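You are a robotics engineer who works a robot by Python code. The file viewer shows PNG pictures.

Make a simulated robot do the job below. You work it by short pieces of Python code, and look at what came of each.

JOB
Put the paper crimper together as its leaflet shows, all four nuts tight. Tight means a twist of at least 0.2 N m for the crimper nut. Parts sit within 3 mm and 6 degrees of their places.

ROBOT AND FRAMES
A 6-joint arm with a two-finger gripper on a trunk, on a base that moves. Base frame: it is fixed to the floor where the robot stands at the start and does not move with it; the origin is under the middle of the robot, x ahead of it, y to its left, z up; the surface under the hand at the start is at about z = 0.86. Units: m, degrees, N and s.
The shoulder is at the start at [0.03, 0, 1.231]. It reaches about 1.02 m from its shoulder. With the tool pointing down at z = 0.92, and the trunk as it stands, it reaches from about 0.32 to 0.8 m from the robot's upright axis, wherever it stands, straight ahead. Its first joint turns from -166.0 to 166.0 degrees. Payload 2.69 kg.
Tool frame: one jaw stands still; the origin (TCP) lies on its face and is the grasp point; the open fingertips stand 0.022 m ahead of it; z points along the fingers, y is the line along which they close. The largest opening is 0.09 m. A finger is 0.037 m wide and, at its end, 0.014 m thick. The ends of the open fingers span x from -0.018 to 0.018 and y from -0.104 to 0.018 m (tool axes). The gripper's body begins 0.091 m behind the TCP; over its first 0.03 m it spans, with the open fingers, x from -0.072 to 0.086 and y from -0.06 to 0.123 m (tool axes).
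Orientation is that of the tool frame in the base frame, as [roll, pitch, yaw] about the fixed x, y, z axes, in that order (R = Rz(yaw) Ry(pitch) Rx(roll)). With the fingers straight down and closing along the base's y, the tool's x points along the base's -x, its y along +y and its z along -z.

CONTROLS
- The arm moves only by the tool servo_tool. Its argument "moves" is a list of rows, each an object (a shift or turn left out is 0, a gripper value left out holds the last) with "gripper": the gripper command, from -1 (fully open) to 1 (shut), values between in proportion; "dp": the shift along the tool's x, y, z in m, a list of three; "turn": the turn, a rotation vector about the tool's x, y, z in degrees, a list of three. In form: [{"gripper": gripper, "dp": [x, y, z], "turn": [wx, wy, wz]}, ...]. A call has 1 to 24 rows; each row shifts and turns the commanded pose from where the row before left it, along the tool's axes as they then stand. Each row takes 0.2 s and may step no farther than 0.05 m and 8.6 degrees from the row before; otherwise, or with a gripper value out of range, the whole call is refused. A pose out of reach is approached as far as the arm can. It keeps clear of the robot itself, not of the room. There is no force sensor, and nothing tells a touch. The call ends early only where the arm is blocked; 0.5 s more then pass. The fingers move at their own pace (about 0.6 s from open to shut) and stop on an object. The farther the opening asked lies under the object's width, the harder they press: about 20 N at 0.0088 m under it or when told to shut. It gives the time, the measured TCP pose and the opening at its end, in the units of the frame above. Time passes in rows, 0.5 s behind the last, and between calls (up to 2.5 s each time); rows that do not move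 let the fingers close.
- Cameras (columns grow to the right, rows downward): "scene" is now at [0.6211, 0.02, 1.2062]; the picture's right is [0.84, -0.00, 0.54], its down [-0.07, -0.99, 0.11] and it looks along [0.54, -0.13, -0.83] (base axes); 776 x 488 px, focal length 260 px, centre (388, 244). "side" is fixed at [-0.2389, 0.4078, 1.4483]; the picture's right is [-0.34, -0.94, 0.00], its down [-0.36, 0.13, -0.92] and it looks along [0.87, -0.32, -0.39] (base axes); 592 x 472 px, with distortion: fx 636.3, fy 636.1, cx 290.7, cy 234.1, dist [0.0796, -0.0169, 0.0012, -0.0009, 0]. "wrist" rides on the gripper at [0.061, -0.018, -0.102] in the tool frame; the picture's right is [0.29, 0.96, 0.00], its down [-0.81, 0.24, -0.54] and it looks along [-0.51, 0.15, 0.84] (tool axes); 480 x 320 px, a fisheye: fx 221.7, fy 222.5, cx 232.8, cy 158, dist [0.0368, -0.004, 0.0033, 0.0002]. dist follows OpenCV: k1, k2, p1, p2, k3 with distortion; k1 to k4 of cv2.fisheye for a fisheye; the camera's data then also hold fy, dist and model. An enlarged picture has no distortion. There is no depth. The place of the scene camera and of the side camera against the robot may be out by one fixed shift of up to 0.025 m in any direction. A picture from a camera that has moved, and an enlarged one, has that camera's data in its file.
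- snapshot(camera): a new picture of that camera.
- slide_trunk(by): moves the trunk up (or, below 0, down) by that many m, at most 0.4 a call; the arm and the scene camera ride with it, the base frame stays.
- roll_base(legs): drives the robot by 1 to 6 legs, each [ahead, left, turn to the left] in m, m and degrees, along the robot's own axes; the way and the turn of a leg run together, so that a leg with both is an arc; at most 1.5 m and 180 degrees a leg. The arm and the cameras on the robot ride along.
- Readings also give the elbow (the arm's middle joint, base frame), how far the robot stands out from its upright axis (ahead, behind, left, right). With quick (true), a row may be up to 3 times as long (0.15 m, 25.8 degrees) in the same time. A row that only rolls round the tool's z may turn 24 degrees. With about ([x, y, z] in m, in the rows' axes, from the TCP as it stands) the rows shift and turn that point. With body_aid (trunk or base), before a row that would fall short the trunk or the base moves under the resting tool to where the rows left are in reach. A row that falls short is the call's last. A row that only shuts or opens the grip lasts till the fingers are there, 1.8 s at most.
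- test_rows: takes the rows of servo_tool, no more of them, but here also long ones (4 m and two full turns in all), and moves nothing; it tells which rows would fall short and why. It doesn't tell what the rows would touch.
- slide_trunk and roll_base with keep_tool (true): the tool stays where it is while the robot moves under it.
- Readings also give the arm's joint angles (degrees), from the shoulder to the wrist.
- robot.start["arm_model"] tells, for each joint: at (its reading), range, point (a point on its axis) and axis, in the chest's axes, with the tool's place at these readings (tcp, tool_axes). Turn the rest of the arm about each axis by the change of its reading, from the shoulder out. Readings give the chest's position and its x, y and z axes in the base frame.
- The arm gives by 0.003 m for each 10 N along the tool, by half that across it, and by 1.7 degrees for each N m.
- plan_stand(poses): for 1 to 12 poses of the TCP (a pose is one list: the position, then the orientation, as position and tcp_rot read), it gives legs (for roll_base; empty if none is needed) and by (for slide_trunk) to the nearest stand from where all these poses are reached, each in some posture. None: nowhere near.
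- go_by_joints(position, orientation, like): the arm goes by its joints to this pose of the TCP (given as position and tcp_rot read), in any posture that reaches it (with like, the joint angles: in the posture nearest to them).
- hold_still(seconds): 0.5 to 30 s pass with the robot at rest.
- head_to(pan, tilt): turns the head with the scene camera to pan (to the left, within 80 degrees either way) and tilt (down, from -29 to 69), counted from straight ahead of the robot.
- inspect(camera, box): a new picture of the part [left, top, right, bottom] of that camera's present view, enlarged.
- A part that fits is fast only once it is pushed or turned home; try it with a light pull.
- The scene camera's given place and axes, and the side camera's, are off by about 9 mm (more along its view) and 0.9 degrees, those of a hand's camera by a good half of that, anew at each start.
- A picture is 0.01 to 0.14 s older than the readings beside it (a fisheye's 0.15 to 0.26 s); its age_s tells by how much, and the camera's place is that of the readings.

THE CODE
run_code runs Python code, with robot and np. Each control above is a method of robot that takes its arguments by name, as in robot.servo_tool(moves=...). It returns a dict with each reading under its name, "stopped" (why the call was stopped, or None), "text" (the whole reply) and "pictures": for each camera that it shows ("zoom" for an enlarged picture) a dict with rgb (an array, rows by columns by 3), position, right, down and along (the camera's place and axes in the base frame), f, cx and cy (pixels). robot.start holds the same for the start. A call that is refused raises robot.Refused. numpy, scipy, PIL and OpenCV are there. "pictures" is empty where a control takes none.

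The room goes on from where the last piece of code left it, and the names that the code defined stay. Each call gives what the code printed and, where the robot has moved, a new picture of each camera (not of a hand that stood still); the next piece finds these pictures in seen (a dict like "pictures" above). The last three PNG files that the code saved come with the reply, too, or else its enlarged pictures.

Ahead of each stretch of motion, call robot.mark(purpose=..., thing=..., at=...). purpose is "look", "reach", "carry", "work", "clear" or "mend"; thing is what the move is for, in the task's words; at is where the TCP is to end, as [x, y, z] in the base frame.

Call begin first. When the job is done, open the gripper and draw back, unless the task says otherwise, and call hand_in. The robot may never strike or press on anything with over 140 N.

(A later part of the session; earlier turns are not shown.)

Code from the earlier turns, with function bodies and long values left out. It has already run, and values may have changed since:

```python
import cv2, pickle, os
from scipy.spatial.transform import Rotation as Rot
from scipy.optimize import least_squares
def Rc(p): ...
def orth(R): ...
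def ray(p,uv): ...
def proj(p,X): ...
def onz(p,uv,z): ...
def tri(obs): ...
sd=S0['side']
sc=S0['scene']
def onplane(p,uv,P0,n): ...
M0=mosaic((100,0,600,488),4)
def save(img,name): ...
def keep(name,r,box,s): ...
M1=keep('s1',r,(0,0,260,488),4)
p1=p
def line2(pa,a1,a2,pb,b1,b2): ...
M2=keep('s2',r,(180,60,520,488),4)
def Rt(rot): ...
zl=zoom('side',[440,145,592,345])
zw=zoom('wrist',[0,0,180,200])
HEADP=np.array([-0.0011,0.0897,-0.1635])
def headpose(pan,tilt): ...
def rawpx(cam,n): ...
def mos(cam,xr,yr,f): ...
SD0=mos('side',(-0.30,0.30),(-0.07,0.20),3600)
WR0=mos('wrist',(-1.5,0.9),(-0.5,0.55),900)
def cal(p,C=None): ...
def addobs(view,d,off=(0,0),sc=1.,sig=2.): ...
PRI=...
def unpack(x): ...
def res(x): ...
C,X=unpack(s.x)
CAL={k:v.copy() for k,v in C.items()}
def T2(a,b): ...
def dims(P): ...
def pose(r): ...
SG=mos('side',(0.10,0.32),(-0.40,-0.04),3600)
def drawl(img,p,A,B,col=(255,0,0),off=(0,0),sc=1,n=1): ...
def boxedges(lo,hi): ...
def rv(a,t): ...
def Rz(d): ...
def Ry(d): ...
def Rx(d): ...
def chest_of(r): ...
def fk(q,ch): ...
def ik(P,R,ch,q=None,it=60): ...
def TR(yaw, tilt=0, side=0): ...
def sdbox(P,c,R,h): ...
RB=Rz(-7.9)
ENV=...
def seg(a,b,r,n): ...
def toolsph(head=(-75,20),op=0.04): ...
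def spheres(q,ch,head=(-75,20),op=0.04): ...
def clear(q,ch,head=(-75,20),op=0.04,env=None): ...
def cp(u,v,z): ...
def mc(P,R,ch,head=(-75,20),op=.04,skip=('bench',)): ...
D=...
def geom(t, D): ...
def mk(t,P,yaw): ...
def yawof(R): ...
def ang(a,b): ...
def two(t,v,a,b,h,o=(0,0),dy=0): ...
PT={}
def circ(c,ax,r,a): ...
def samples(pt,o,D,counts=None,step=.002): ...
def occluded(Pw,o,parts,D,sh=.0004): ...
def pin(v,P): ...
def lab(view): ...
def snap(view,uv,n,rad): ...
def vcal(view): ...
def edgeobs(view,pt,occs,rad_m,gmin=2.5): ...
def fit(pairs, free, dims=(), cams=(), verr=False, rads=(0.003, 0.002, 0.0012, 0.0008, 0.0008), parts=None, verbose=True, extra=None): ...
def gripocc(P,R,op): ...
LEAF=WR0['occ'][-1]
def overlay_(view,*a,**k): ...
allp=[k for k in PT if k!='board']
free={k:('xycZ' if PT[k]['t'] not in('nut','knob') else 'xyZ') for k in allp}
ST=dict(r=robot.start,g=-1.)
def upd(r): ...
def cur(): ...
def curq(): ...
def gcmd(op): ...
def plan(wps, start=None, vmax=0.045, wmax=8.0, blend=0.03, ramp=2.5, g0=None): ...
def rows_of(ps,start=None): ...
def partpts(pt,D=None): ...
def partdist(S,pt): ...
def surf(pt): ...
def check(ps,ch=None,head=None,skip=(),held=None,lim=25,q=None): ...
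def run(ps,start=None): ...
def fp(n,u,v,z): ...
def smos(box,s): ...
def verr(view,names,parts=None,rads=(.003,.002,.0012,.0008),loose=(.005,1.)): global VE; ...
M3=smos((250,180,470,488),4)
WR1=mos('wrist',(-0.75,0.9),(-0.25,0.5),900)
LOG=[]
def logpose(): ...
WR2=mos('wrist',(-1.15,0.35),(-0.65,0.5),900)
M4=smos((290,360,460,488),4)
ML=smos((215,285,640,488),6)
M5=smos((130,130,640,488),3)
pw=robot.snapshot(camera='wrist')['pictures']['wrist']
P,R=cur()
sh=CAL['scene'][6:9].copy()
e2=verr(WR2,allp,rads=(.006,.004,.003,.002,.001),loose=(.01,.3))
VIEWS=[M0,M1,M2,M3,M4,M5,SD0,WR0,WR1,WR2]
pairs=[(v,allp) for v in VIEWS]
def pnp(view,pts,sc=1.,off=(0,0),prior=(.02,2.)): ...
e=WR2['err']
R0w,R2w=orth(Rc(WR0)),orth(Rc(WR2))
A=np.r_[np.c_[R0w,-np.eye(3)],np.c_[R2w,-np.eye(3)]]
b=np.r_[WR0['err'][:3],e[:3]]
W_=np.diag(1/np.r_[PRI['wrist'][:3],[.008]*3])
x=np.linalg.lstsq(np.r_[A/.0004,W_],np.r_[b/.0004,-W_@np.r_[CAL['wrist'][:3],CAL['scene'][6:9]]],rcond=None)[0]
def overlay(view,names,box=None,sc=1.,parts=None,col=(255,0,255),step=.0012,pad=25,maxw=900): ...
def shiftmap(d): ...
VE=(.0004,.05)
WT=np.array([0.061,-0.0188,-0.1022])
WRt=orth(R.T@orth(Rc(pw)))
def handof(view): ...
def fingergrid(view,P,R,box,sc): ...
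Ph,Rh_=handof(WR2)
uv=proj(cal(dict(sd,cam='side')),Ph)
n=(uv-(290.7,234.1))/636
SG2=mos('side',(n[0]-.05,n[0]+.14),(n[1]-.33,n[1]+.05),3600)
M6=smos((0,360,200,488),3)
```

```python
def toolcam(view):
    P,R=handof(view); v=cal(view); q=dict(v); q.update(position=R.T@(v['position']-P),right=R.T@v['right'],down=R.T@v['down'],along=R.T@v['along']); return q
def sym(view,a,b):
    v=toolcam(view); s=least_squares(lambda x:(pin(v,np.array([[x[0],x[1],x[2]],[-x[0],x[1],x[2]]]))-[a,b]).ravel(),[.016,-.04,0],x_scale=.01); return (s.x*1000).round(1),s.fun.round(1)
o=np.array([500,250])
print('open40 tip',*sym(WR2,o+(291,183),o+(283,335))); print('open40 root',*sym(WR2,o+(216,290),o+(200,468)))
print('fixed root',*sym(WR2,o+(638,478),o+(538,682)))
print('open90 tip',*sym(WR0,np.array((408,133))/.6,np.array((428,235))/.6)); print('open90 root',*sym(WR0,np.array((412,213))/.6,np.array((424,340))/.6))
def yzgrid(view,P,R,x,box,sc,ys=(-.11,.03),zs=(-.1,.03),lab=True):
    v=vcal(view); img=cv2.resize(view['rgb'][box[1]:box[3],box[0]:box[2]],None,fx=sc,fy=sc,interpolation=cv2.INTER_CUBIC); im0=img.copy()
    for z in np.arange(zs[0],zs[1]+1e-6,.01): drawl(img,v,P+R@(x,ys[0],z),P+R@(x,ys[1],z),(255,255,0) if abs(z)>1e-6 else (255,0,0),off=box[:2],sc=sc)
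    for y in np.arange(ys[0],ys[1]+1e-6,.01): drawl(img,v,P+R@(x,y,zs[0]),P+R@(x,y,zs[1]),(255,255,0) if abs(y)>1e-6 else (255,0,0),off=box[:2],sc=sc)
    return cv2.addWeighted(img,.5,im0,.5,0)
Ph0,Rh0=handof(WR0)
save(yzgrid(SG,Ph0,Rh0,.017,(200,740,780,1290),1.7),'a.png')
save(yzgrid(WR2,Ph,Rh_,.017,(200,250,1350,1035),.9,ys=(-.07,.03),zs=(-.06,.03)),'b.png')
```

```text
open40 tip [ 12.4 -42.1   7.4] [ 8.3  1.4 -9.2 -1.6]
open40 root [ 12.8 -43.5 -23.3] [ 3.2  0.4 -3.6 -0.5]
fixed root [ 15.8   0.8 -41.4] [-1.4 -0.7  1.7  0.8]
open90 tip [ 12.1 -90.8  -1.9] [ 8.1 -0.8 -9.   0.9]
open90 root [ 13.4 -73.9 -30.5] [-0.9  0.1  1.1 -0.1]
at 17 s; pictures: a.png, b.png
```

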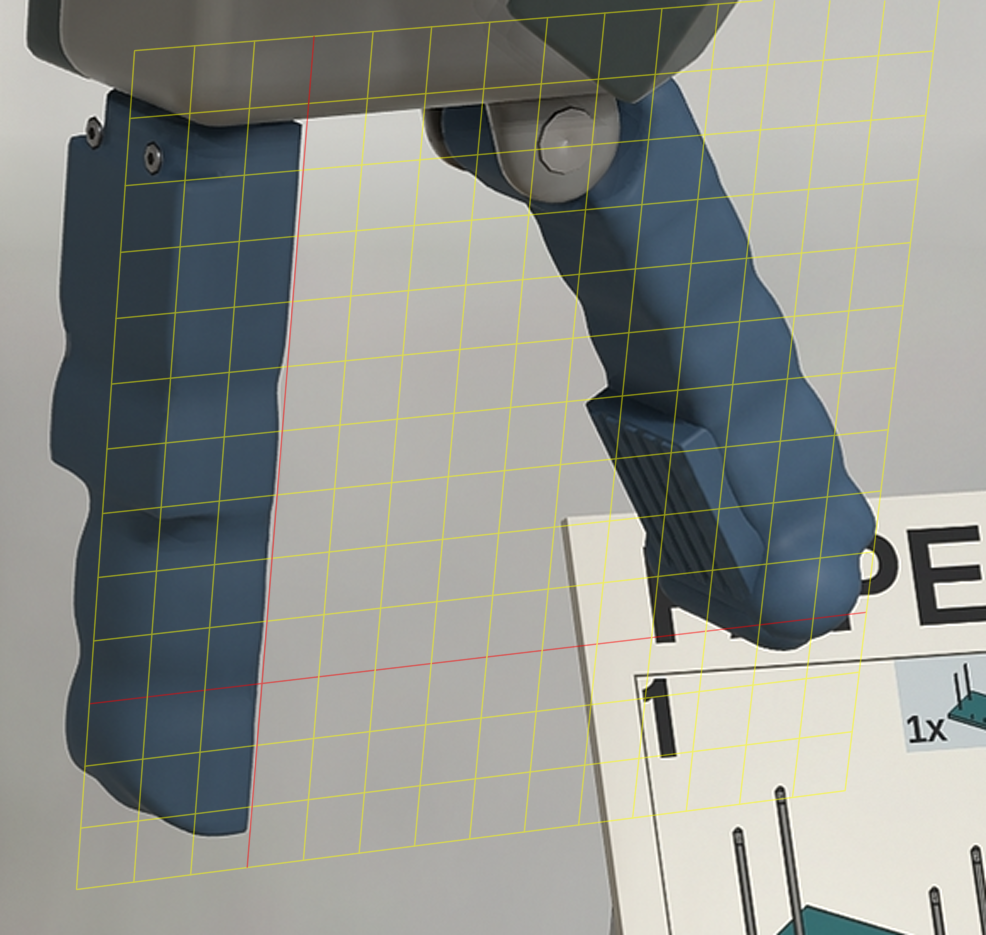

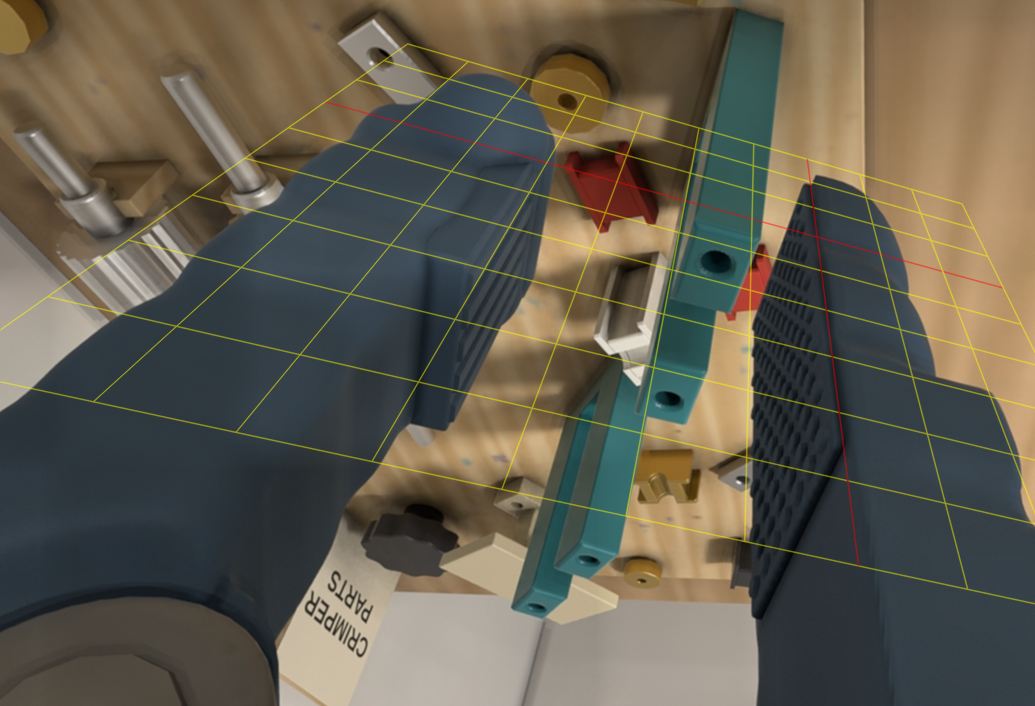

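```python
sdc=cal(dict(sd,cam='side')); p1c=cal(p1); scc=cal(dict(sc,cam='scene'))
zt=PT['base']['P'][2]-.013
d_,Ls=line2(p1c,(668,5),(527,485),sdc,(100,37),(385,30)); print('shelf',d_,Ls)
print('back',[onz(p1c,uv,zt) for uv in [(172,5),(239,455)]],onz(cal(M2),(1111,697),zt))
mlc=cal(ML); o_=np.array((215,285))
BL=onz(mlc,(np.array((629,296))-o_)*6,zt+.002); BR=onz(mlc,(np.array((361,294))-o_)*6,zt+.002); print('BL',BL,'BR',BR,ang(BR,BL)-90)
L=np.array([tri([(cal(zl),a),(cal(zw),b_)])[0] for a,b_ in [((306,452),(355,313)),((313,332),(322,338)),((293,209),(295,381)),((378,88),(158,414))]]); print(L)
Ll=(L-BL)@RB; lean=np.degrees(np.arctan(np.polyfit(Ll[:,2],Ll[:,0],1)[0])); print('lean',lean,Ll)
Rl=RB@Ry(lean); TL=onplane(cal(zl),(252,44),BL,Rl[:,0]); print('TL',TL,onplane(mlc,(np.array((222,440))-o_)*6,BL,Rl[:,0]))
print('TL stereo',*tri([(scc,(137,431)),(cal(zl),(252,44))]))
print({k:(v['P']*1000).round(1).tolist() for k,v in PT.items() if k in('base','board','frA','frB','white2','knob')})
save(np.zeros((8,8,3),np.uint8),'a.png')
```

```text
shelf [ 0.1391  0.9903 -0.0059] [[ 0.8215  0.2     1.3417]
 [ 0.7934  0.      1.3428]
 [ 0.7653 -0.2     1.344 ]
 [ 0.7442 -0.35    1.3449]]
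back [array([1.0411, 0.1232, 0.8618]), array([ 0.9121, -0.7415,  0.8618])] [1.0717 0.3838 0.8618]
BL [ 0.535  -0.2107  0.8638] BR [ 0.4749 -0.6215  0.8638] -8.324241141244642
[[ 0.5394 -0.2132  0.859 ]
 [ 0.5782 -0.2371  0.9335]
 [ 0.6181 -0.2359  1.0155]
 [ 0.6549 -0.3286  1.0878]]
lean 29.201092283777584 [[ 0.0047 -0.0018 -0.0048]
 [ 0.0464 -0.0202  0.0697]
 [ 0.0857 -0.0135  0.1517]
 [ 0.1349 -0.1003  0.224 ]]
TL [ 0.6797 -0.2287  1.1247] [ 0.6216 -0.6389  1.1226]
TL stereo [ 0.5739 -0.0998  1.1329] [0.059 0.059]
{'base': [823.8, -275.9, 874.8], 'board': [820.8, 131.6, 867.7], 'frA': [681.6, 9.5, 868.5], 'frB': [780.6, 148.9, 868.5], 'white2': [959.8, 171.5, 868.5], 'knob': [950.4, 258.9, 868.5]}
at 17 s; pictures: a.png
```

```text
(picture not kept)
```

```python
RB=Rz(-8.0); Rl=RB@Ry(29.1)
ENV.update(shelf=(np.array([0.7934,0,1.343])+RB@[0.15,0,0.1],RB,np.array([0.15,1,0.1])),wall=(np.array([1.024,0,1.2])+RB@[0.1,0,0],RB,np.array([0.1,1.5,1.2])),
 leaflet=(np.array([0.6797,-0.2287,1.1247])+Rl@[0.001,-0.208,-0.15],Rl,np.array([0.003,0.208,0.15])),sign=(np.array([1.012,0.292,0.918]),RB,np.array([0.004,0.046,0.05])))
LEAF.update(P=ENV['leaflet'][0],R=ENV['leaflet'][1],boxes=[(-ENV['leaflet'][2]-.002,ENV['leaflet'][2]+.002)])
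PT['board']['P'][2]=PT['frA']['P'][2]
HNG=np.array([0,-.0435,-.0805])
def jawR(op): return Rx(np.degrees(np.arcsin(np.clip((op-.0435)/.089,-1,1))))   # jaw axes in the tool frame; face through the hinge, bulb at z=.0885
def toolsph(head=(-75,20),op=0.04):
    S=[]
    for x in(-.012,.012): 
        for z in(-.106,-.135): S+=seg((x,-.047,z),(x,.022,z),.018,5)
    S+=[np.r_[.070,-.022,-.110,.021]]+seg((0,0,-.15),(0,0,-.2),.04,3)+seg((0,.04,-.163),(0,.1,-.163),.018,4)
    c,R=headpose(*head)
    for dx in(-.013,.013):
        for dz in(.052,.068): S+=[np.r_[HEADP+R@[dx,-.014,dz],.036]]
    S+=[np.r_[HEADP+R@[0,-.025,.092],.018]]
    J=jawR(op)
    for x in(-.011,0,.011):
        S+=seg((x,.0072,.0148),(x,.0072,-.085),.0072,15)+seg((x,.011,.008),(x,.015,-.085),.0072,10)
        S+=seg(HNG+J@(x,-.0045,.0885),HNG+J@(x,-.007,0),.0072,13)+seg(HNG+J@(x,-.010,.080),HNG+J@(x,-.015,0),.0072,8)
    return np.array(S)
def gripocc(P,R,op):
    return [dict(P=P,R=R,boxes=[(np.array([-.019,-.0005,-.091]),np.array([.019,.024,-.025])),(np.array([-.019,-.0005,-.03]),np.array([.019,.017,.023])),(np.array([-.035,-.062,-.15]),np.array([.035,.035,-.09]))]),
            dict(P=P+R@HNG,R=R@jawR(op),boxes=[(np.array([-.019,-.022,-.01]),np.array([.019,.004,.098]))])]
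HL=[]
def sense():
    pw=robot.snapshot(camera='wrist')['pictures']['wrist']; ST['hand']=handof(pw); return ST['hand']
def cur(): return ST['hand']
def run(ps,start=None):
    rows=rows_of(ps,start); r=None
    for i in range(0,len(rows),24):
        r=upd(robot.servo_tool(moves=rows[i:i+24]))
        if r['stopped']: print('STOPPED',r['stopped']); break
    ST['g']=ps[-1][2]; ST['aim']=(ps[-1][0],ps[-1][1]); P,R=sense(); Pr,Rr=pose(r); HL.append((P,R,Pr,Rr,ST['aim']))
    print('t',r['t'],'pos',P,'err mm',((P-ps[-1][0])*1000).round(1),'deg',np.degrees(Rot.from_matrix(R@ps[-1][1].T).as_rotvec()).round(2),'reading-hand',((Pr-P)*1000).round(1),'open',r['opening'],'q',np.round(r['joint angles']).astype(int).tolist(),'chest z',r['chest position'][2]); return r
def mark(purpose,thing,P): robot.mark(purpose=purpose,thing=thing,at=[round(float(x),4) for x in P])
def wview(xr=(-.75,.45),yr=(-.65,.45),f=900):
    v=mos('wrist',xr,yr,f); P,R=handof(v); v['occ']=gripocc(P,R,ST['r']['opening'])+[LEAF]; return v
def cp(u,v,z): return fp('base',u,v,z)
CY=yawof(PT['base']['R'])
sense(); print(cur()[0])
yA=yawof(PT['frA']['R']); RA=TR(yA,15); GA=fp('frA',-.0265,.008+.002,.045)
# clearance of the later poses over the left posts with this grip
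for z in(.128,.06,0): check([(cp(-.0265,.088,z+.045),TR(CY,15),gcmd(.016))],head=(-25,22),skip=('frA',),lim=30)
ps=plan([(GA+RA@[0,0,-.05],RA,.034),(GA,RA,.03)]); check(ps,lim=20)
```

```text
[ 0.6424 -0.0479  1.0265]
rows 1 ik err 0.0000 q end [17. 30. 82.  1. 53. -4.] max dq  {'shelf/arm': (15, 0)}
rows 1 ik err 0.0000 q end [17. 34. 87.  1. 44. -4.] max dq  {'base': (3, 0)}
rows 1 ik err 0.0000 q end [17. 38. 90.  1. 37. -5.] max dq  {'base': (3, 0)}
rows 5 ik err 0.0000 q end [  8.  22. 120.  25.  35. -88.] max dq [2. 3. 1. 2. 5. 1.] {'frA': (1, 1), 'brass2': (11, 4)}
at 17 s; pictures: none, as the robot has not moved
```

```python
WR3=wview((-1.15,0.35),(-0.65,0.5)); print(WR3['position'],robot.snapshot(camera='wrist')['pictures']['wrist']['position'])
e=verr(WR3,allp,rads=(.002,.0015,.001,.0008))
for v in(WR0,WR1): v['occ']=gripocc(*handof(v),.09)+[LEAF]
VIEWS=[M0,M1,M2,M3,M4,M5,SD0,WR0,WR1,WR3]; pairs=[(v,allp) for v in VIEWS]
fit(pairs,free,dims=list(D),cams=('scene','side','wrist'),verr=True,rads=(.0015,.001,.0008,.0008),verbose=False)
for k in CAL: print(k,(CAL[k]*1000).round(2))
for v in (WR0,WR1,WR3): print(v['cam'],(v['err'][:3]*1000).round(2),np.degrees(v['err'][3:]).round(3))
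print(PT['frA']['P'],PT['base']['P'])
save(overlay(WR3,allp,box=(0,0,1350,1035),sc=.6),'a.png')
```

```text
[ 0.6159 -0.1311  1.1096] [ 0.6159 -0.1311  1.1096]
cam shift mm [-1.61 -0.21 -0.25] deg [-0.018 -0.221  0.029] at parts mm [-0.81 -0.19  0.36]
scene [  8.82   0.85   3.55   6.23   0.88 -17.12 -11.79  -2.51  -4.85]
side [ 6.82  7.16 -5.87  1.24 -2.34  0.78]
wrist [-2.4  -3.65 -7.42  5.04 -7.01 -3.85]
wrist [-0.04  0.2  -0.23] [ 0.022  0.022 -0.036]
wrist [ 0.   -0.18  0.33] [ 0.001 -0.005  0.   ]
wrist [ 0.06 -0.01 -0.09] [-0.007 -0.041  0.026]
[0.6819 0.0105 0.868 ] [ 0.8243 -0.2752  0.8745]
at 17 s; pictures: a.png
```

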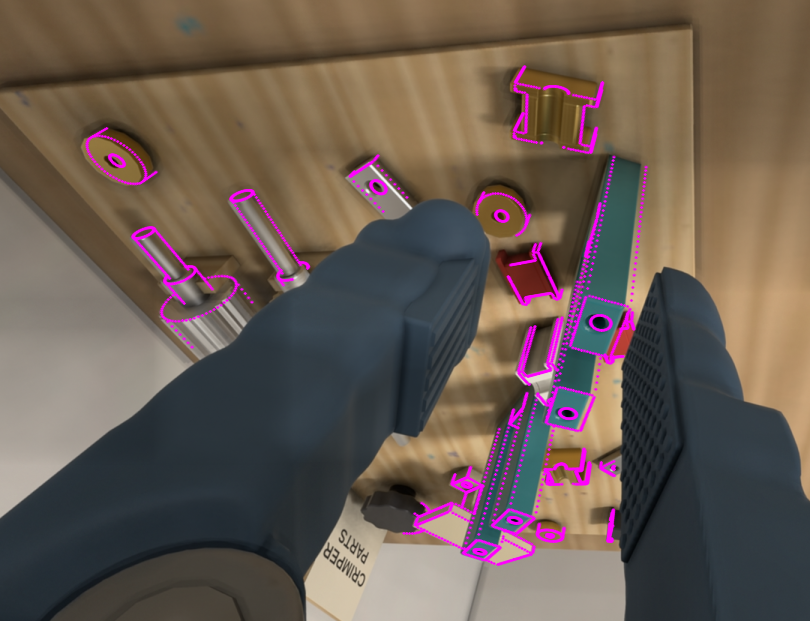

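```python
def solveview(view,names,rads=(.002,.0015,.0015,.001,.001,.0008,.0006),e0=None,parts=None,loose=(.005,.5)):
    global VE
    old=VE; VE=loose; view['err']=np.zeros(6) if e0 is None else np.array(e0,float); fit([(view,names)],{},verr=True,rads=rads,verbose=False,parts=parts); VE=old
    rr=[edgeobs(view,(parts or PT)[n],list((parts or PT).values()),.0008) for n in names]; rr=np.concatenate([np.abs(e['r'])/e['ppm']*1000 for e in rr if e])
    v=vcal(view); print('err',(view['err'][:3]*1000).round(2),np.degrees(view['err'][3:]).round(2),'cam',(v['position']*1000).round(1),'n',len(rr),'mad %.3f'%np.median(rr)); return v
WR2['occ']=WR3['occ']
for v in(WR2,WR3):
    for e0 in([0,0,0,0,0,0],[-.0012,0,0,0,0,0],[-.001,.001,0,0,0,0]): solveview(v,allp,e0=e0)
for l in LOG[3:]:
    Rr=l['R'].T@l['cR']; pan=np.degrees(np.arctan2(Rr[2,0],-Rr[0,0])); tilt=np.degrees(-np.arcsin(Rr[1,2])); c,Rh=headpose(pan,tilt); print('scene-derived',((l['cP']-l['R']@c)*1000).round(1),'reading',l['P']*1000)
print([ (handof(v)[0]*1000).round(1) for v in(WR0,WR1,WR2,WR3)])
save(overlay(WR3,allp,box=(500,50,1150,700),sc=1.3),'a.png')
```

```text
err [ 0.94  0.34 -0.48] [-0.    0.04  0.  ] cam [ 615.8 -139.3 1111.1] n 1262 mad 0.170
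err [ 0.95  0.35 -0.47] [-0.01  0.04  0.  ] cam [ 615.8 -139.3 1111.1] n 1262 mad 0.170
err [ 0.86  0.44 -0.53] [-0.01  0.03 -0.01] cam [ 615.7 -139.2 1111.1] n 1253 mad 0.178
err [-0.27 -0.69  0.81] [-0.05  0.08  0.26] cam [ 615.9 -140.  1113. ] n 1023 mad 0.440
err [-1.31 -0.11  0.64] [0.05 0.22 0.03] cam [ 614.8 -139.4 1112.9] n 1239 mad 0.179
err [-1.31 -0.11  0.63] [0.05 0.22 0.04] cam [ 614.8 -139.4 1112.8] n 1239 mad 0.180
scene-derived [ 549.1  -77.2 1153.6] reading [ 550.1  -77.6 1154. ]
scene-derived [ 640.3  -47.5 1025.2] reading [ 641.2  -46.7 1027.5]
scene-derived [ 640.8  -47.4 1025.9] reading [ 641.8  -47.4 1027. ]
scene-derived [ 640.7  -47.5 1025.9] reading [ 641.8  -47.4 1027. ]
[array([ 551.1,  -78.2, 1152.8]), array([ 550.3,  -77.1, 1153.4]), array([ 640.8,  -48.1, 1025.9]), array([ 642.4,  -47.9, 1026.5])]
at 17 s; pictures: a.png
```

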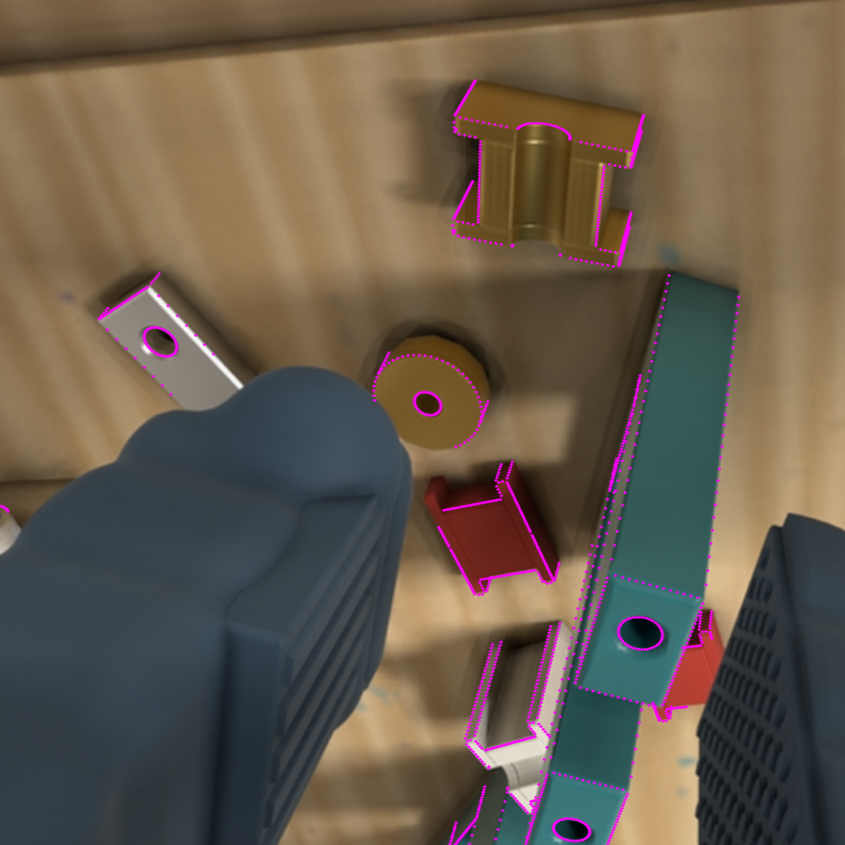

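```python
def hand_from_scene(cP,cR,head):
    c,Rh=headpose(*head); R=cR@Rh.T; return cP-R@c,R
HEAD=[-25.03,22.1]
def sense():
    p=robot.snapshot(camera='scene')['pictures']['scene']; ST['hand']=hand_from_scene(np.array(p['position']),orth(Rc(p)),HEAD); return ST['hand']
def setw(view,P,R):
    Rw=R@WRt; view.update(position=P+R@WT,right=Rw[:,0],down=Rw[:,1],along=Rw[:,2]); return view
for v,l,h in((WR0,LOG[2],(-35,-25.08)),(WR1,LOG[3],(-35,-25.08)),(WR2,LOG[4],(-35,-25.08)),(WR3,LOG[6],HEAD)):
    old=vcal(v); P,R=hand_from_scene(l['cP'],l['cR'],h); setw(v,P,R); new=cal(v)
    v['err']=np.r_[old['position']-new['position'],Rot.from_matrix(Rc(old)@Rc(new).T).as_rotvec()]; print((v['err'][:3]*1000).round(2),np.degrees(v['err'][3:]).round(2))
def syncboard(): PT['board']['P'][2]=PT['knob']['P'][2]-.0002
syncboard()
VIEWS=[M0,M1,M2,M3,M4,M5,SD0,WR0,WR1,WR2,WR3]; pairs=[(v,allp) for v in VIEWS]
VE=(.0002,.04)
fit(pairs,free,dims=list(D),cams=('scene','side','wrist'),verr=True,rads=(.002,.002,.0015,.001,.0008,.0008),verbose=False); syncboard()
for k in CAL: print(k,(CAL[k]*1000).round(2))
for v in VIEWS:
    if 'err' in v: print(v['cam'],(v['err'][:3]*1000).round(2),np.degrees(v['err'][3:]).round(3))
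print(PT['frA']['P'],PT['base']['P'])
def wview(xr=(-.75,.45),yr=(-.65,.45),f=900):
    v=mos('wrist',xr,yr,f); P,R=sense(); setw(v,P,R); v['occ']=gripocc(P,R,ST['r']['opening'])+[LEAF]; return v
Ph,Rh_=handof(WR3)
save(np.hstack([overlay(WR3,allp,box=(500,50,1150,700),sc=.9),fingergrid(WR3,Ph,Rh_,(950,385,1350,1035),.9)]),'a.png')
save(np.hstack([fingergrid(M6,Ph,Rh_,(200,0,600,384),1),fingergrid(SG2,Ph,Rh_,(60,1100,316,1356),1.5)]),'b.png')
```

```text
[ 1.35 -0.6   0.67] [0.21 0.04 0.04]
[ 1.07 -0.47  0.06] [ 0.2  -0.04  0.01]
[ 1.71 -0.18  0.02] [0.1  0.23 0.07]
[ 0.39 -0.53  1.17] [0.06 0.21 0.06]
scene [  8.84   0.84   3.64   6.05   1.07 -16.94 -12.96  -1.92  -5.09]
side [ 6.29  8.22 -7.16  1.49 -2.08  1.11]
wrist [-2.36 -3.5  -7.47  3.96 -3.76 -1.99]
scene [-0.03  0.05 -0.05] [-0.004  0.011  0.001]
scene [ 0.01 -0.02  0.  ] [-0.006 -0.007 -0.013]
scene [ 0.05 -0.01 -0.04] [ 0.007  0.001 -0.001]
scene [-0.01 -0.02  0.02] [0.006 0.005 0.002]
scene [-0.    0.    0.03] [ 0.009 -0.01   0.005]
scene [-0.01 -0.    0.04] [0.003 0.006 0.   ]
wrist [-0.06  0.01  0.06] [-0.005  0.004  0.007]
wrist [ 0.06 -0.02  0.  ] [-0.018 -0.009 -0.01 ]
wrist [ 0.51  0.07 -0.34] [-0.001  0.016  0.   ]
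wrist [-0.5  -0.07  0.28] [0.005 0.003 0.007]
[0.6809 0.011  0.8677] [ 0.8233 -0.2747  0.874 ]
at 17 s; pictures: a.png, b.png
```

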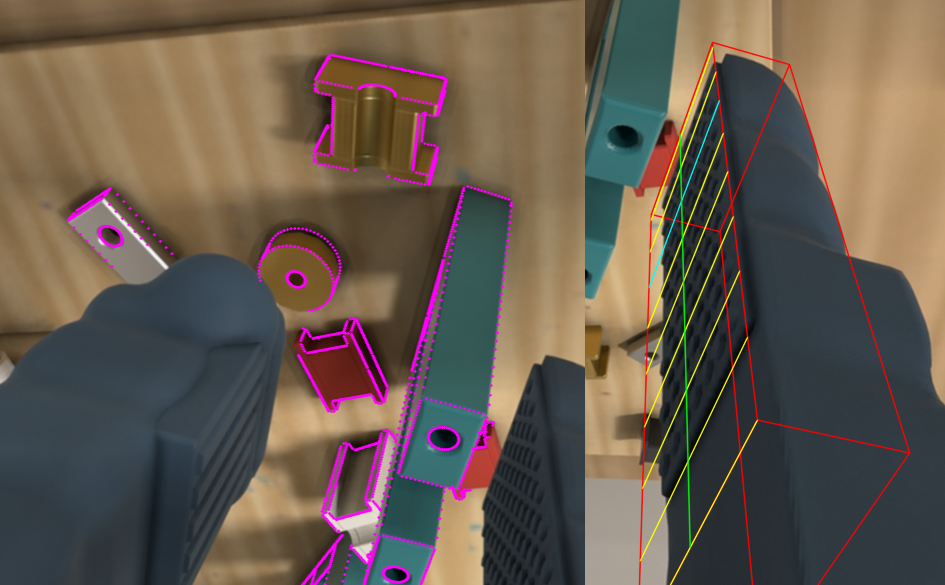

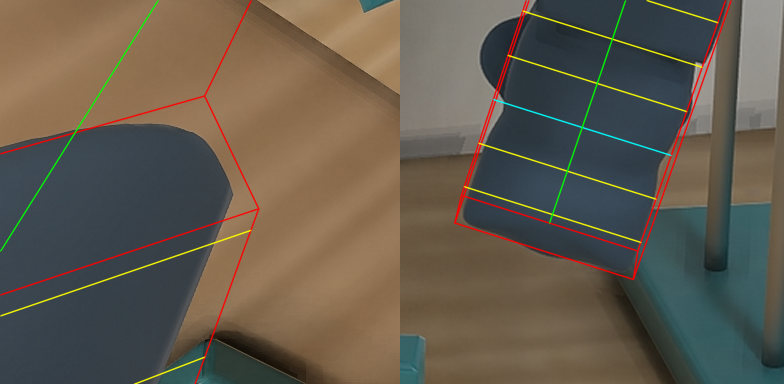

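```python
VIEWS.remove(WR2) if False else None
VIEWS=[v for v in VIEWS if v is not WR2]; pairs=[(v,allp) for v in VIEWS]
fit(pairs,free,cams=('scene','side','wrist'),verr=True,rads=(.001,.0008,.0008),verbose=False); syncboard()
for k in CAL: print(k,(CAL[k]*1000).round(2))
sense(); CY=yawof(PT['base']['R'])
yA=yawof(PT['frA']['R']); RA=TR(yA,15); GA=fp('frA',-.0265,.008+.001,.045)
mark('reach','first side frame',GA)
ps=plan([(GA+RA@[0,.002,-.06],RA,.034),(GA,RA,.028)],vmax=.035); check(ps,lim=20); r=run(ps)
save(np.zeros((8,8,3),np.uint8),'a.png')
```

```text
scene [  8.84   0.83   3.65   6.15   1.03 -17.03 -12.75  -1.25  -5.19]
side [ 5.66  8.32 -7.18  1.47 -2.15  1.06]
wrist [-1.74 -2.92 -7.35  4.42 -3.95 -2.17]
rows 6 ik err 0.0000 q end [  8.  22. 120.  25.  35. -88.] max dq [1. 3. 1. 2. 4. 1.] {'frA': (1, 4), 'brass2': (12, 5)}
t 19.1 pos [ 0.6604 -0.0068  0.9118] err mm [ 0.4 -0.1 -0.8] deg [ 0.05 -0.16 -0.05] reading-hand [0.7 1.  1.1] open 0.0288 q [8, 22, 0, 120, 25, 34, -88] chest z 1.0512
at 19 s; pictures: scene, wrist, side, a.png
```

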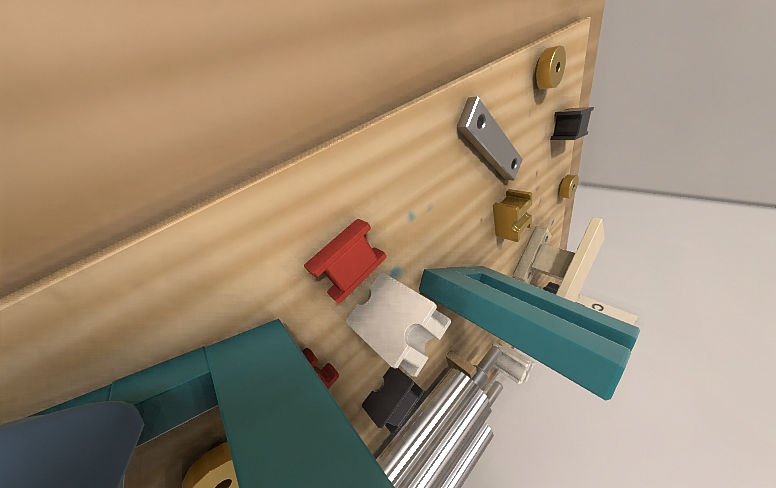

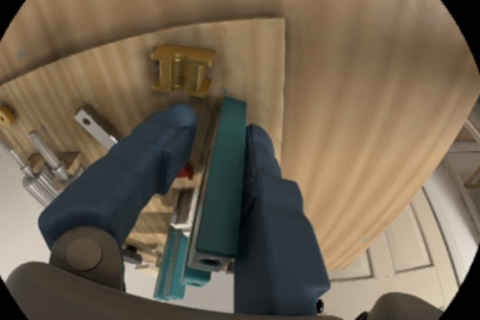

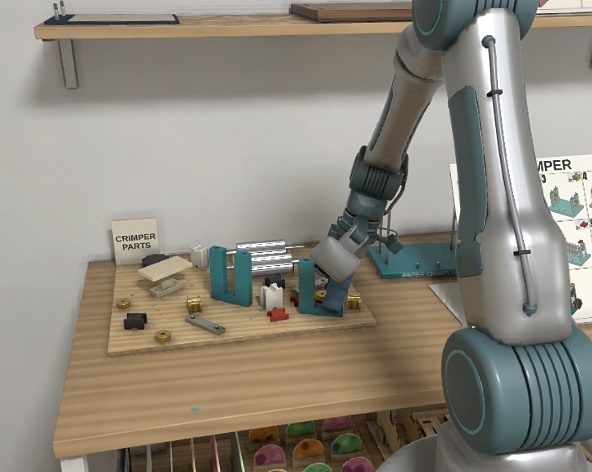

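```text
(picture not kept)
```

```python
Pb=cur()[0].copy(); P,R=sense(); print('creep',(P-Pb)*1000)
WR4=wview((-1.15,0.35),(-0.7,0.6)); M7=smos((0,40,680,488),2); M7['occ']=WR4['occ']
solveview(WR4,allp); solveview(M7,allp)
print('frame face in tool',R.T@(fp('frA',-.0265,.008,.045)-P)*1000)
save(overlay(WR4,allp,box=(300,0,1350,1170),sc=.75),'a.png'); save(overlay(M7,allp,box=(0,0,1360,896),sc=.7),'b.png')
```

```text
creep [0. 0. 0.]
err [ 0.27 -0.33  0.68] [-0.01  0.07 -0.  ] cam [633.7 -98.1 998.3] n 684 mad 0.115
err [-0.09 -0.08  0.02] [ 0.03 -0.03 -0.02] cam [618.1  66.2 970.3] n 1697 mad 0.151
frame face in tool [-0.1161 -0.6056 -0.791 ]
at 19 s; pictures: a.png, b.png
```

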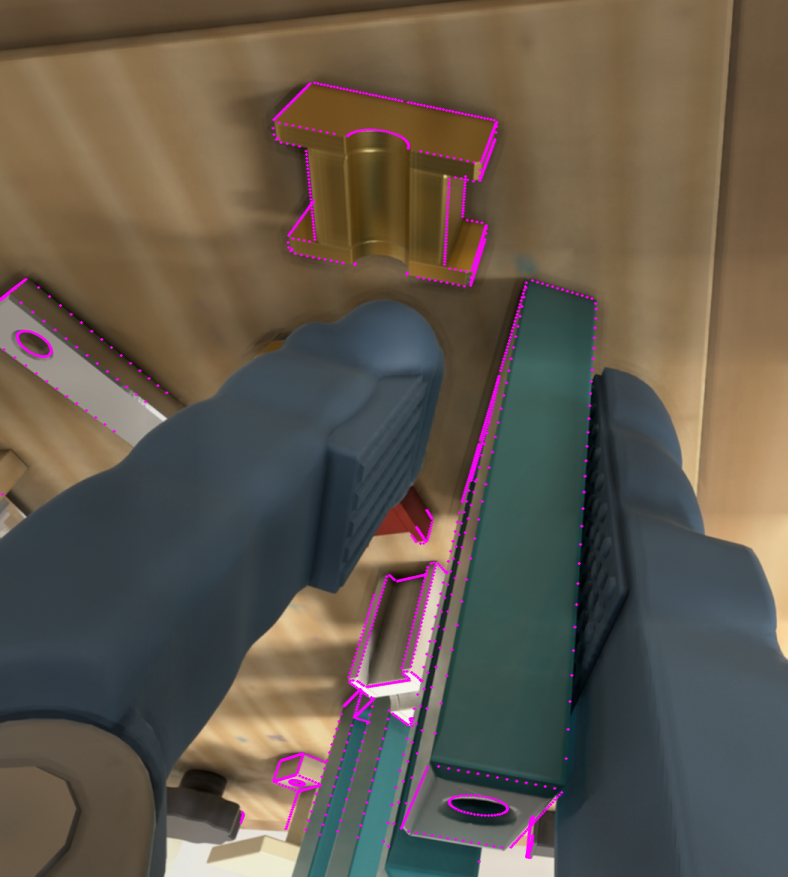

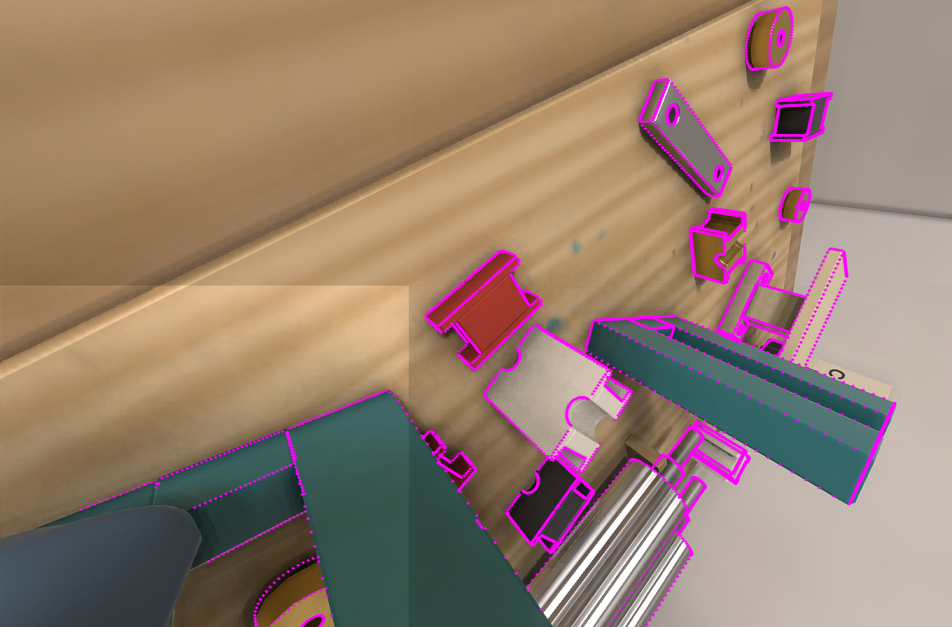

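```python
WR4['err']*=0; M7['err']*=0
VIEWS+=[WR4,M7]; pairs=[(v,allp) for v in VIEWS]
fit(pairs,free,cams=('scene','side','wrist'),verr=True,rads=(.0012,.001,.0008,.0008),verbose=False); syncboard()
for k in CAL: print(k,(CAL[k]*1000).round(2))
for v in VIEWS:
    if v['cam']=='wrist': print((v['err'][:3]*1000).round(2),np.degrees(v['err'][3:]).round(3))
import copy
PT0=copy.deepcopy(PT)
P,R=sense(); d=R.T@(fp('frA',-.0265,.008,.045)-P); print(d*1000)
Pg=P+R@[0,d[1]-.0005,0]
r=run([(Pg,R,ST['g']),(Pg,R,1.),(Pg,R,1.)])
def tiny(): save(np.zeros((8,8,3),np.uint8),'a.png')
```

```text
scene [  8.85   0.84   3.63   6.21   1.08 -16.93 -12.97  -1.22  -5.38]
side [ 5.66  8.37 -7.34  1.29 -2.13  1.07]
wrist [-1.67 -2.96 -7.42  4.72 -3.87 -1.99]
[-0.08  0.03 -0.04] [-0.003  0.019  0.011]
[ 0.05  0.01 -0.09] [-0.016  0.006 -0.005]
[-0.04  0.05 -0.03] [0.025 0.009 0.008]
[ 0.08 -0.09  0.17] [ 0.004 -0.006 -0.011]
[-0.0108 -0.4091 -0.6257]
t 20.2 pos [ 0.6614 -0.0071  0.9125] err mm [0.2 0.2 0.7] deg [0.1  0.06 0.03] reading-hand [0.1 0.  0.2] open 0.0155 q [8, 22, 0, 120, 25, 35, -88] chest z 1.0512
at 20 s; pictures: scene, wrist, side
```

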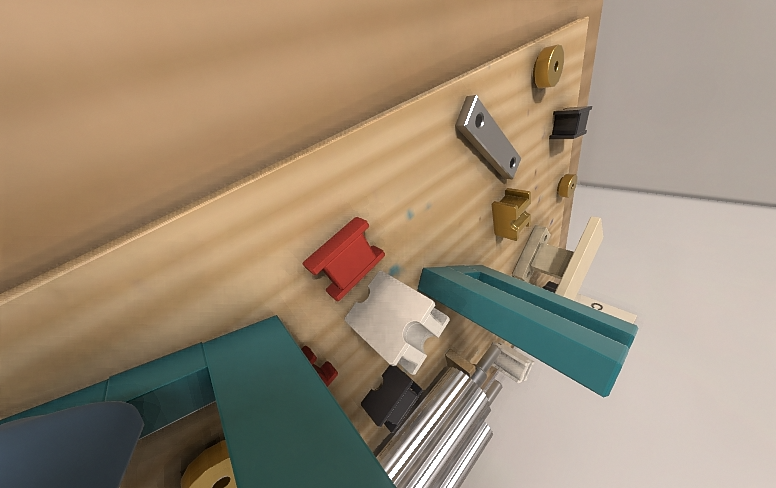

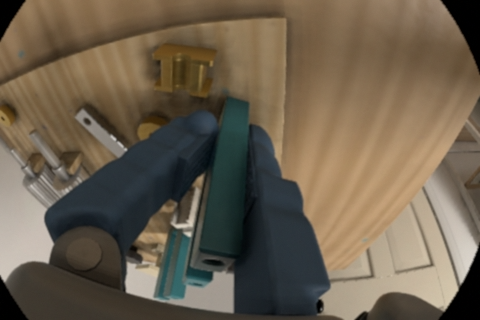

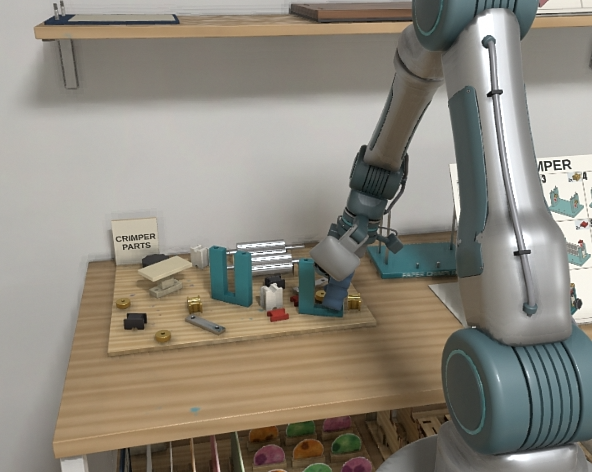

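```python
def hview(box=(0,160,520,488),s=2):
    v=smos(box,s); P,R=cur(); v['occ']=gripocc(P,R,ST['r']['opening'])+[LEAF]; return v
HELD={}
def inhand(n,views,dof='xyzabc',rads=(.002,.0015,.001,.0008,.0006),verbose=2):
    P,R=cur()
    if n in HELD: PT[n]['P']=P+R@HELD[n][0]; PT[n]['R']=R@HELD[n][1]
    fit([(v,[n]) for v in views],{n:dof},rads=rads,verbose=verbose)
    rel=(R.T@(PT[n]['P']-P),R.T@PT[n]['R'])
    if n in HELD: print('moved in hand mm',((rel[0]-HELD[n][0])*1000).round(2),'deg',np.degrees(Rot.from_matrix(rel[1]@HELD[n][1].T).as_rotvec()).round(2))
    HELD[n]=rel; return rel
def hold(n):
    P,R=cur(); HELD[n]=(R.T@(PT[n]['P']-P),R.T@PT[n]['R'])
def toolfor(n,Pp,Rp):
    R=Rp@HELD[n][1].T; return Pp-R@HELD[n][0],R
P,R=sense(); hold('frA'); w=wview((-.45,.2),(-.45,.65)); h=hview((0,280,420,488),2); inhand('frA',[w,h])
print('pad plane y at z=.02,0,-.04',[(R.T@(fp('frA',-.0265,.008,z)-P)*1000).round(2) for z in(.025,.045,.085)])
sv=dict(robot.snapshot(camera='side')['pictures']['side'],cam='side'); svc=cal(sv)
def spheres(q,ch,head=(-75,20),op=0.04):
    p,R,pts,axs=fk(q,ch); T=toolsph(head,op); W=pts[4]; W=W+axs[4]*np.dot(p-W,axs[4])
    A=seg(W-axs[4]*.02,W+axs[4]*.02,.044,3)+seg(W-axs[3]*.03,W-axs[3]*.37,.043,14)+seg(pts[1],pts[2],.06,8)
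    return np.c_[T[:,:3]@R.T+p,T[:,3]],np.array(A)
q,_=ik(P,R,chest_of(ST['r']),curq()); T,A=spheres(q,chest_of(ST['r']),HEAD,.0155)
z=mos('side',(0,.32),(-.36,.14),2000); zc=cal(z); img=z['rgb'].copy()
for s_ in np.r_[T[T[:,3]>.015],A[:17]]:
    c=pin(zc,s_[None,:3])[0]; cv2.circle(img,(int(c[0]),int(c[1])),int(s_[3]*2000/((s_[:3]-zc['position'])@zc['along'])),(255,255,0),1,cv2.LINE_AA)
save(img,'a.png')
```

```text
frA     [680.3  12.1 867.4] [ 0.18  0.09 60.03] n 192 mad 0.09 sd [0.15 0.17 0.2  3.58 2.16 3.61]
moved in hand mm [ 0.03  0.69 -0.01] deg [-0.18  0.09  0.02]
pad plane y at z=.02,0,-.04 [array([ 5.64,  1.17, 19.26]), array([ 0.38,  1.11, -0.03]), array([-10.16,   0.97, -38.62])]
at 20 s; pictures: a.png
```

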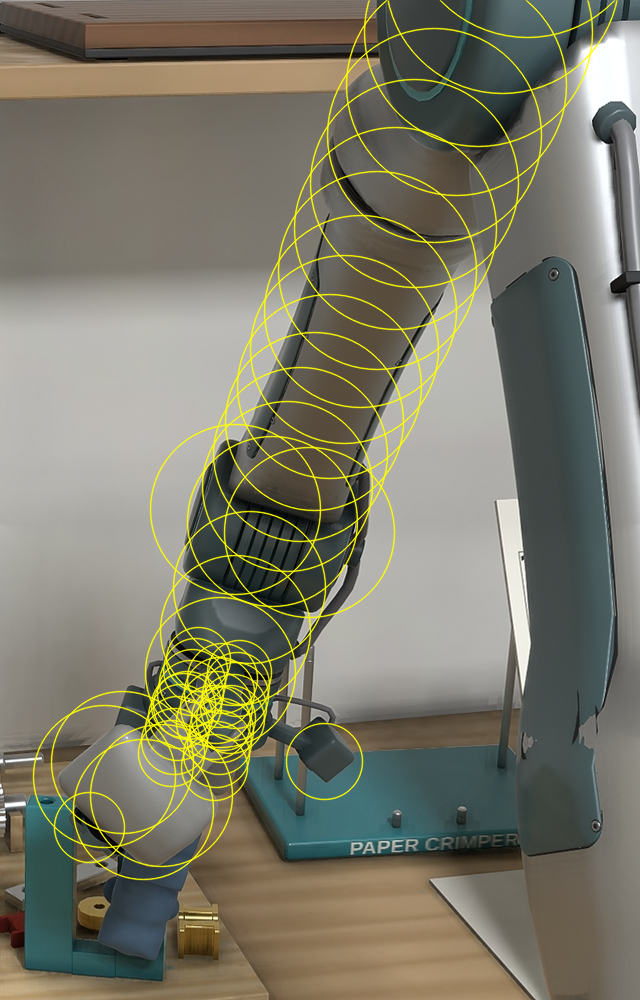

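```python
PADY=.0009
RCb=PT['base']['R']
Pf,Rf=toolfor('frA',cp(0,.08,.121+.010),RCb)
P,R=cur()
wp=[(P+[0,0,.06],R),(np.array([.745,-.06,Pf[2]-.005]),TR(12,15)),(Pf+RCb@[0,.04,0],Rf),(Pf,Rf)]
ps=plan(wp,vmax=.035,wmax=7,blend=.04); check(ps,held=('frA',*HELD['frA'],.0155),lim=35); print(Pf)
```

```text
rows 15 ik err 0.0000 q end [16. 30. 82.  1. 53. -4.] max dq [2. 3. 5. 2. 3. 8.] {'base/held': (12, 13), 'board/held': (13, 0), 'brass2/held': (13, 0), 'red2/held': (15, 0), 'shelf/arm': (20, 13), 'red1/held': (25, 0), 'brass2': (27, 0), 'white1/held': (33, 0), 'board': (34, 0), 'nutA/held': (34, 0), 'base': (34, 14)}
[ 0.8175 -0.1835  1.0498]
at 20 s; pictures: none, as the robot has not moved
```

```python
mark('carry','first side frame',toolfor('frA',cp(0,.08,0),RCb)[0])
r=run(ps)
```

```text
t 24.0 pos [ 0.818  -0.1814  1.0492] err mm [ 0.5  2.1 -0.6] deg [-0.13  0.19  0.1 ] reading-hand [0.6 0.6 1.2] open 0.0155 q [16, 29, 0, 83, 1, 52, -4] chest z 1.0523
at 24 s; pictures: scene, wrist, side
```

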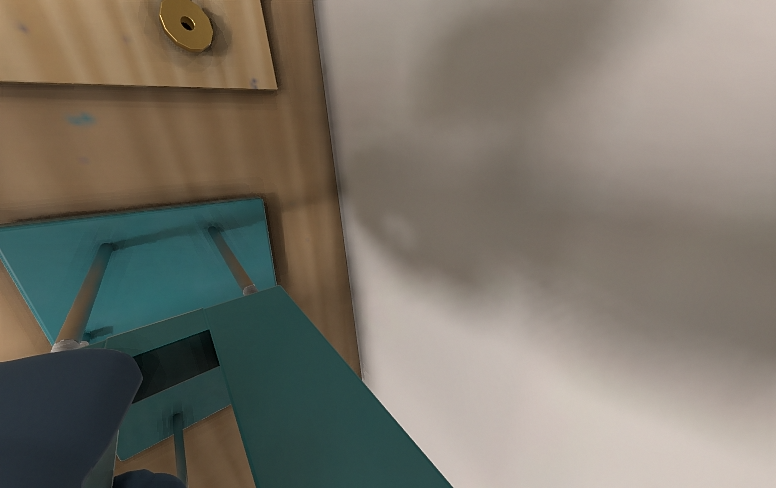

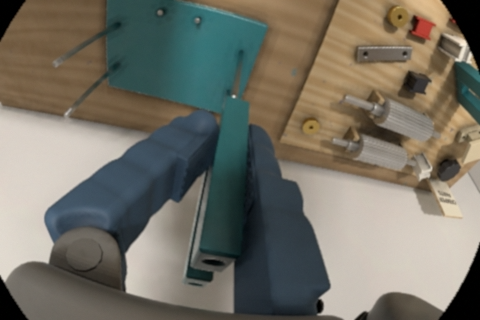

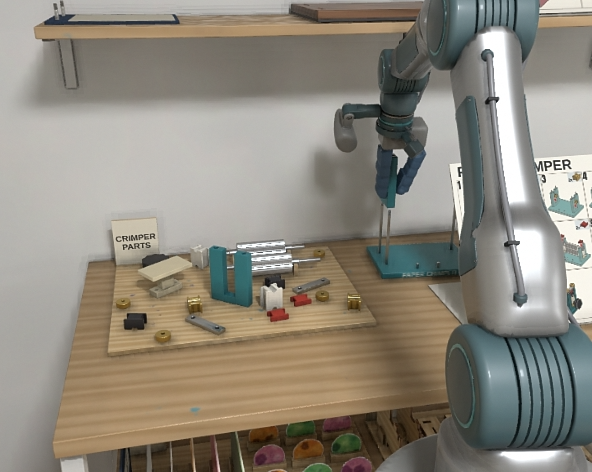

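```python
def sview(Pc,half=(.07,.07),f=3600):
    v=cal(dict(sd,cam='side')); c=(np.array(Pc)-v['position'])@Rc(v); n=c[:2]/c[2]; hx,hy=np.array(half)/c[2]
    s=mos('side',(n[0]-hx,n[0]+hx),(n[1]-hy,n[1]+hy),f); P,R=cur(); s['occ']=gripocc(P,R,ST['r']['opening'])+[LEAF]; return s
def rel(n,Pp,Rp,quiet=False):
    d=RCb.T@(PT[n]['P']-Pp)*1000; a=np.degrees(RCb.T@Rot.from_matrix(PT[n]['R']@Rp.T).as_rotvec())
    if not quiet: print(n,'off target (u,v,z) mm',d.round(2),'deg',a.round(2))
    return d,a
P,R=sense(); w=wview((-.6,.3),(-.7,.65)); h=hview((0,200,560,488),2); s_=sview(cp(0,.08,.11),(.07,.13))
inhand('frA',[w,h,s_],rads=(.004,.003,.002,.0015,.001,.0008,.0006))
b0=copy.deepcopy(PT['base']); fit([(v,['base']) for v in(w,h)],{'base':'xyzc'},rads=(.002,.001,.0008),verbose=2); print('base seen minus map',(PT['base']['P']-b0['P'])*1000); PT['base']=b0
rel('frA',cp(0,.08,.121),RCb)
save(overlay(w,['frA','base'],sc=.8),'a.png'); save(overlay(h,['frA','base'],sc=.8),'b.png'); save(overlay(s_,['frA','base'],sc=1),'c.png')
```

```text
frA     [ 840.2 -194.1 1004.5] [ -0.38   0.05 -12.84] n 245 mad 0.11 sd [0.13 0.15 0.18 1.98 2.83 3.3 ]
moved in hand mm [ 1.38 -0.4  -0.79] deg [ 0.19 -0.11 -0.13]
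base    [ 824.3 -273.9  874.9] [  0.     0.   -13.03] n 171 mad 0.20 sd [0.12 0.11 0.41 1.56]
base seen minus map [0.9761 0.1626 1.2131]
frA off target (u,v,z) mm [-1.62  1.65  9.77] deg [-0.38  0.05  0.17]
at 24 s; pictures: a.png, b.png, c.png
```

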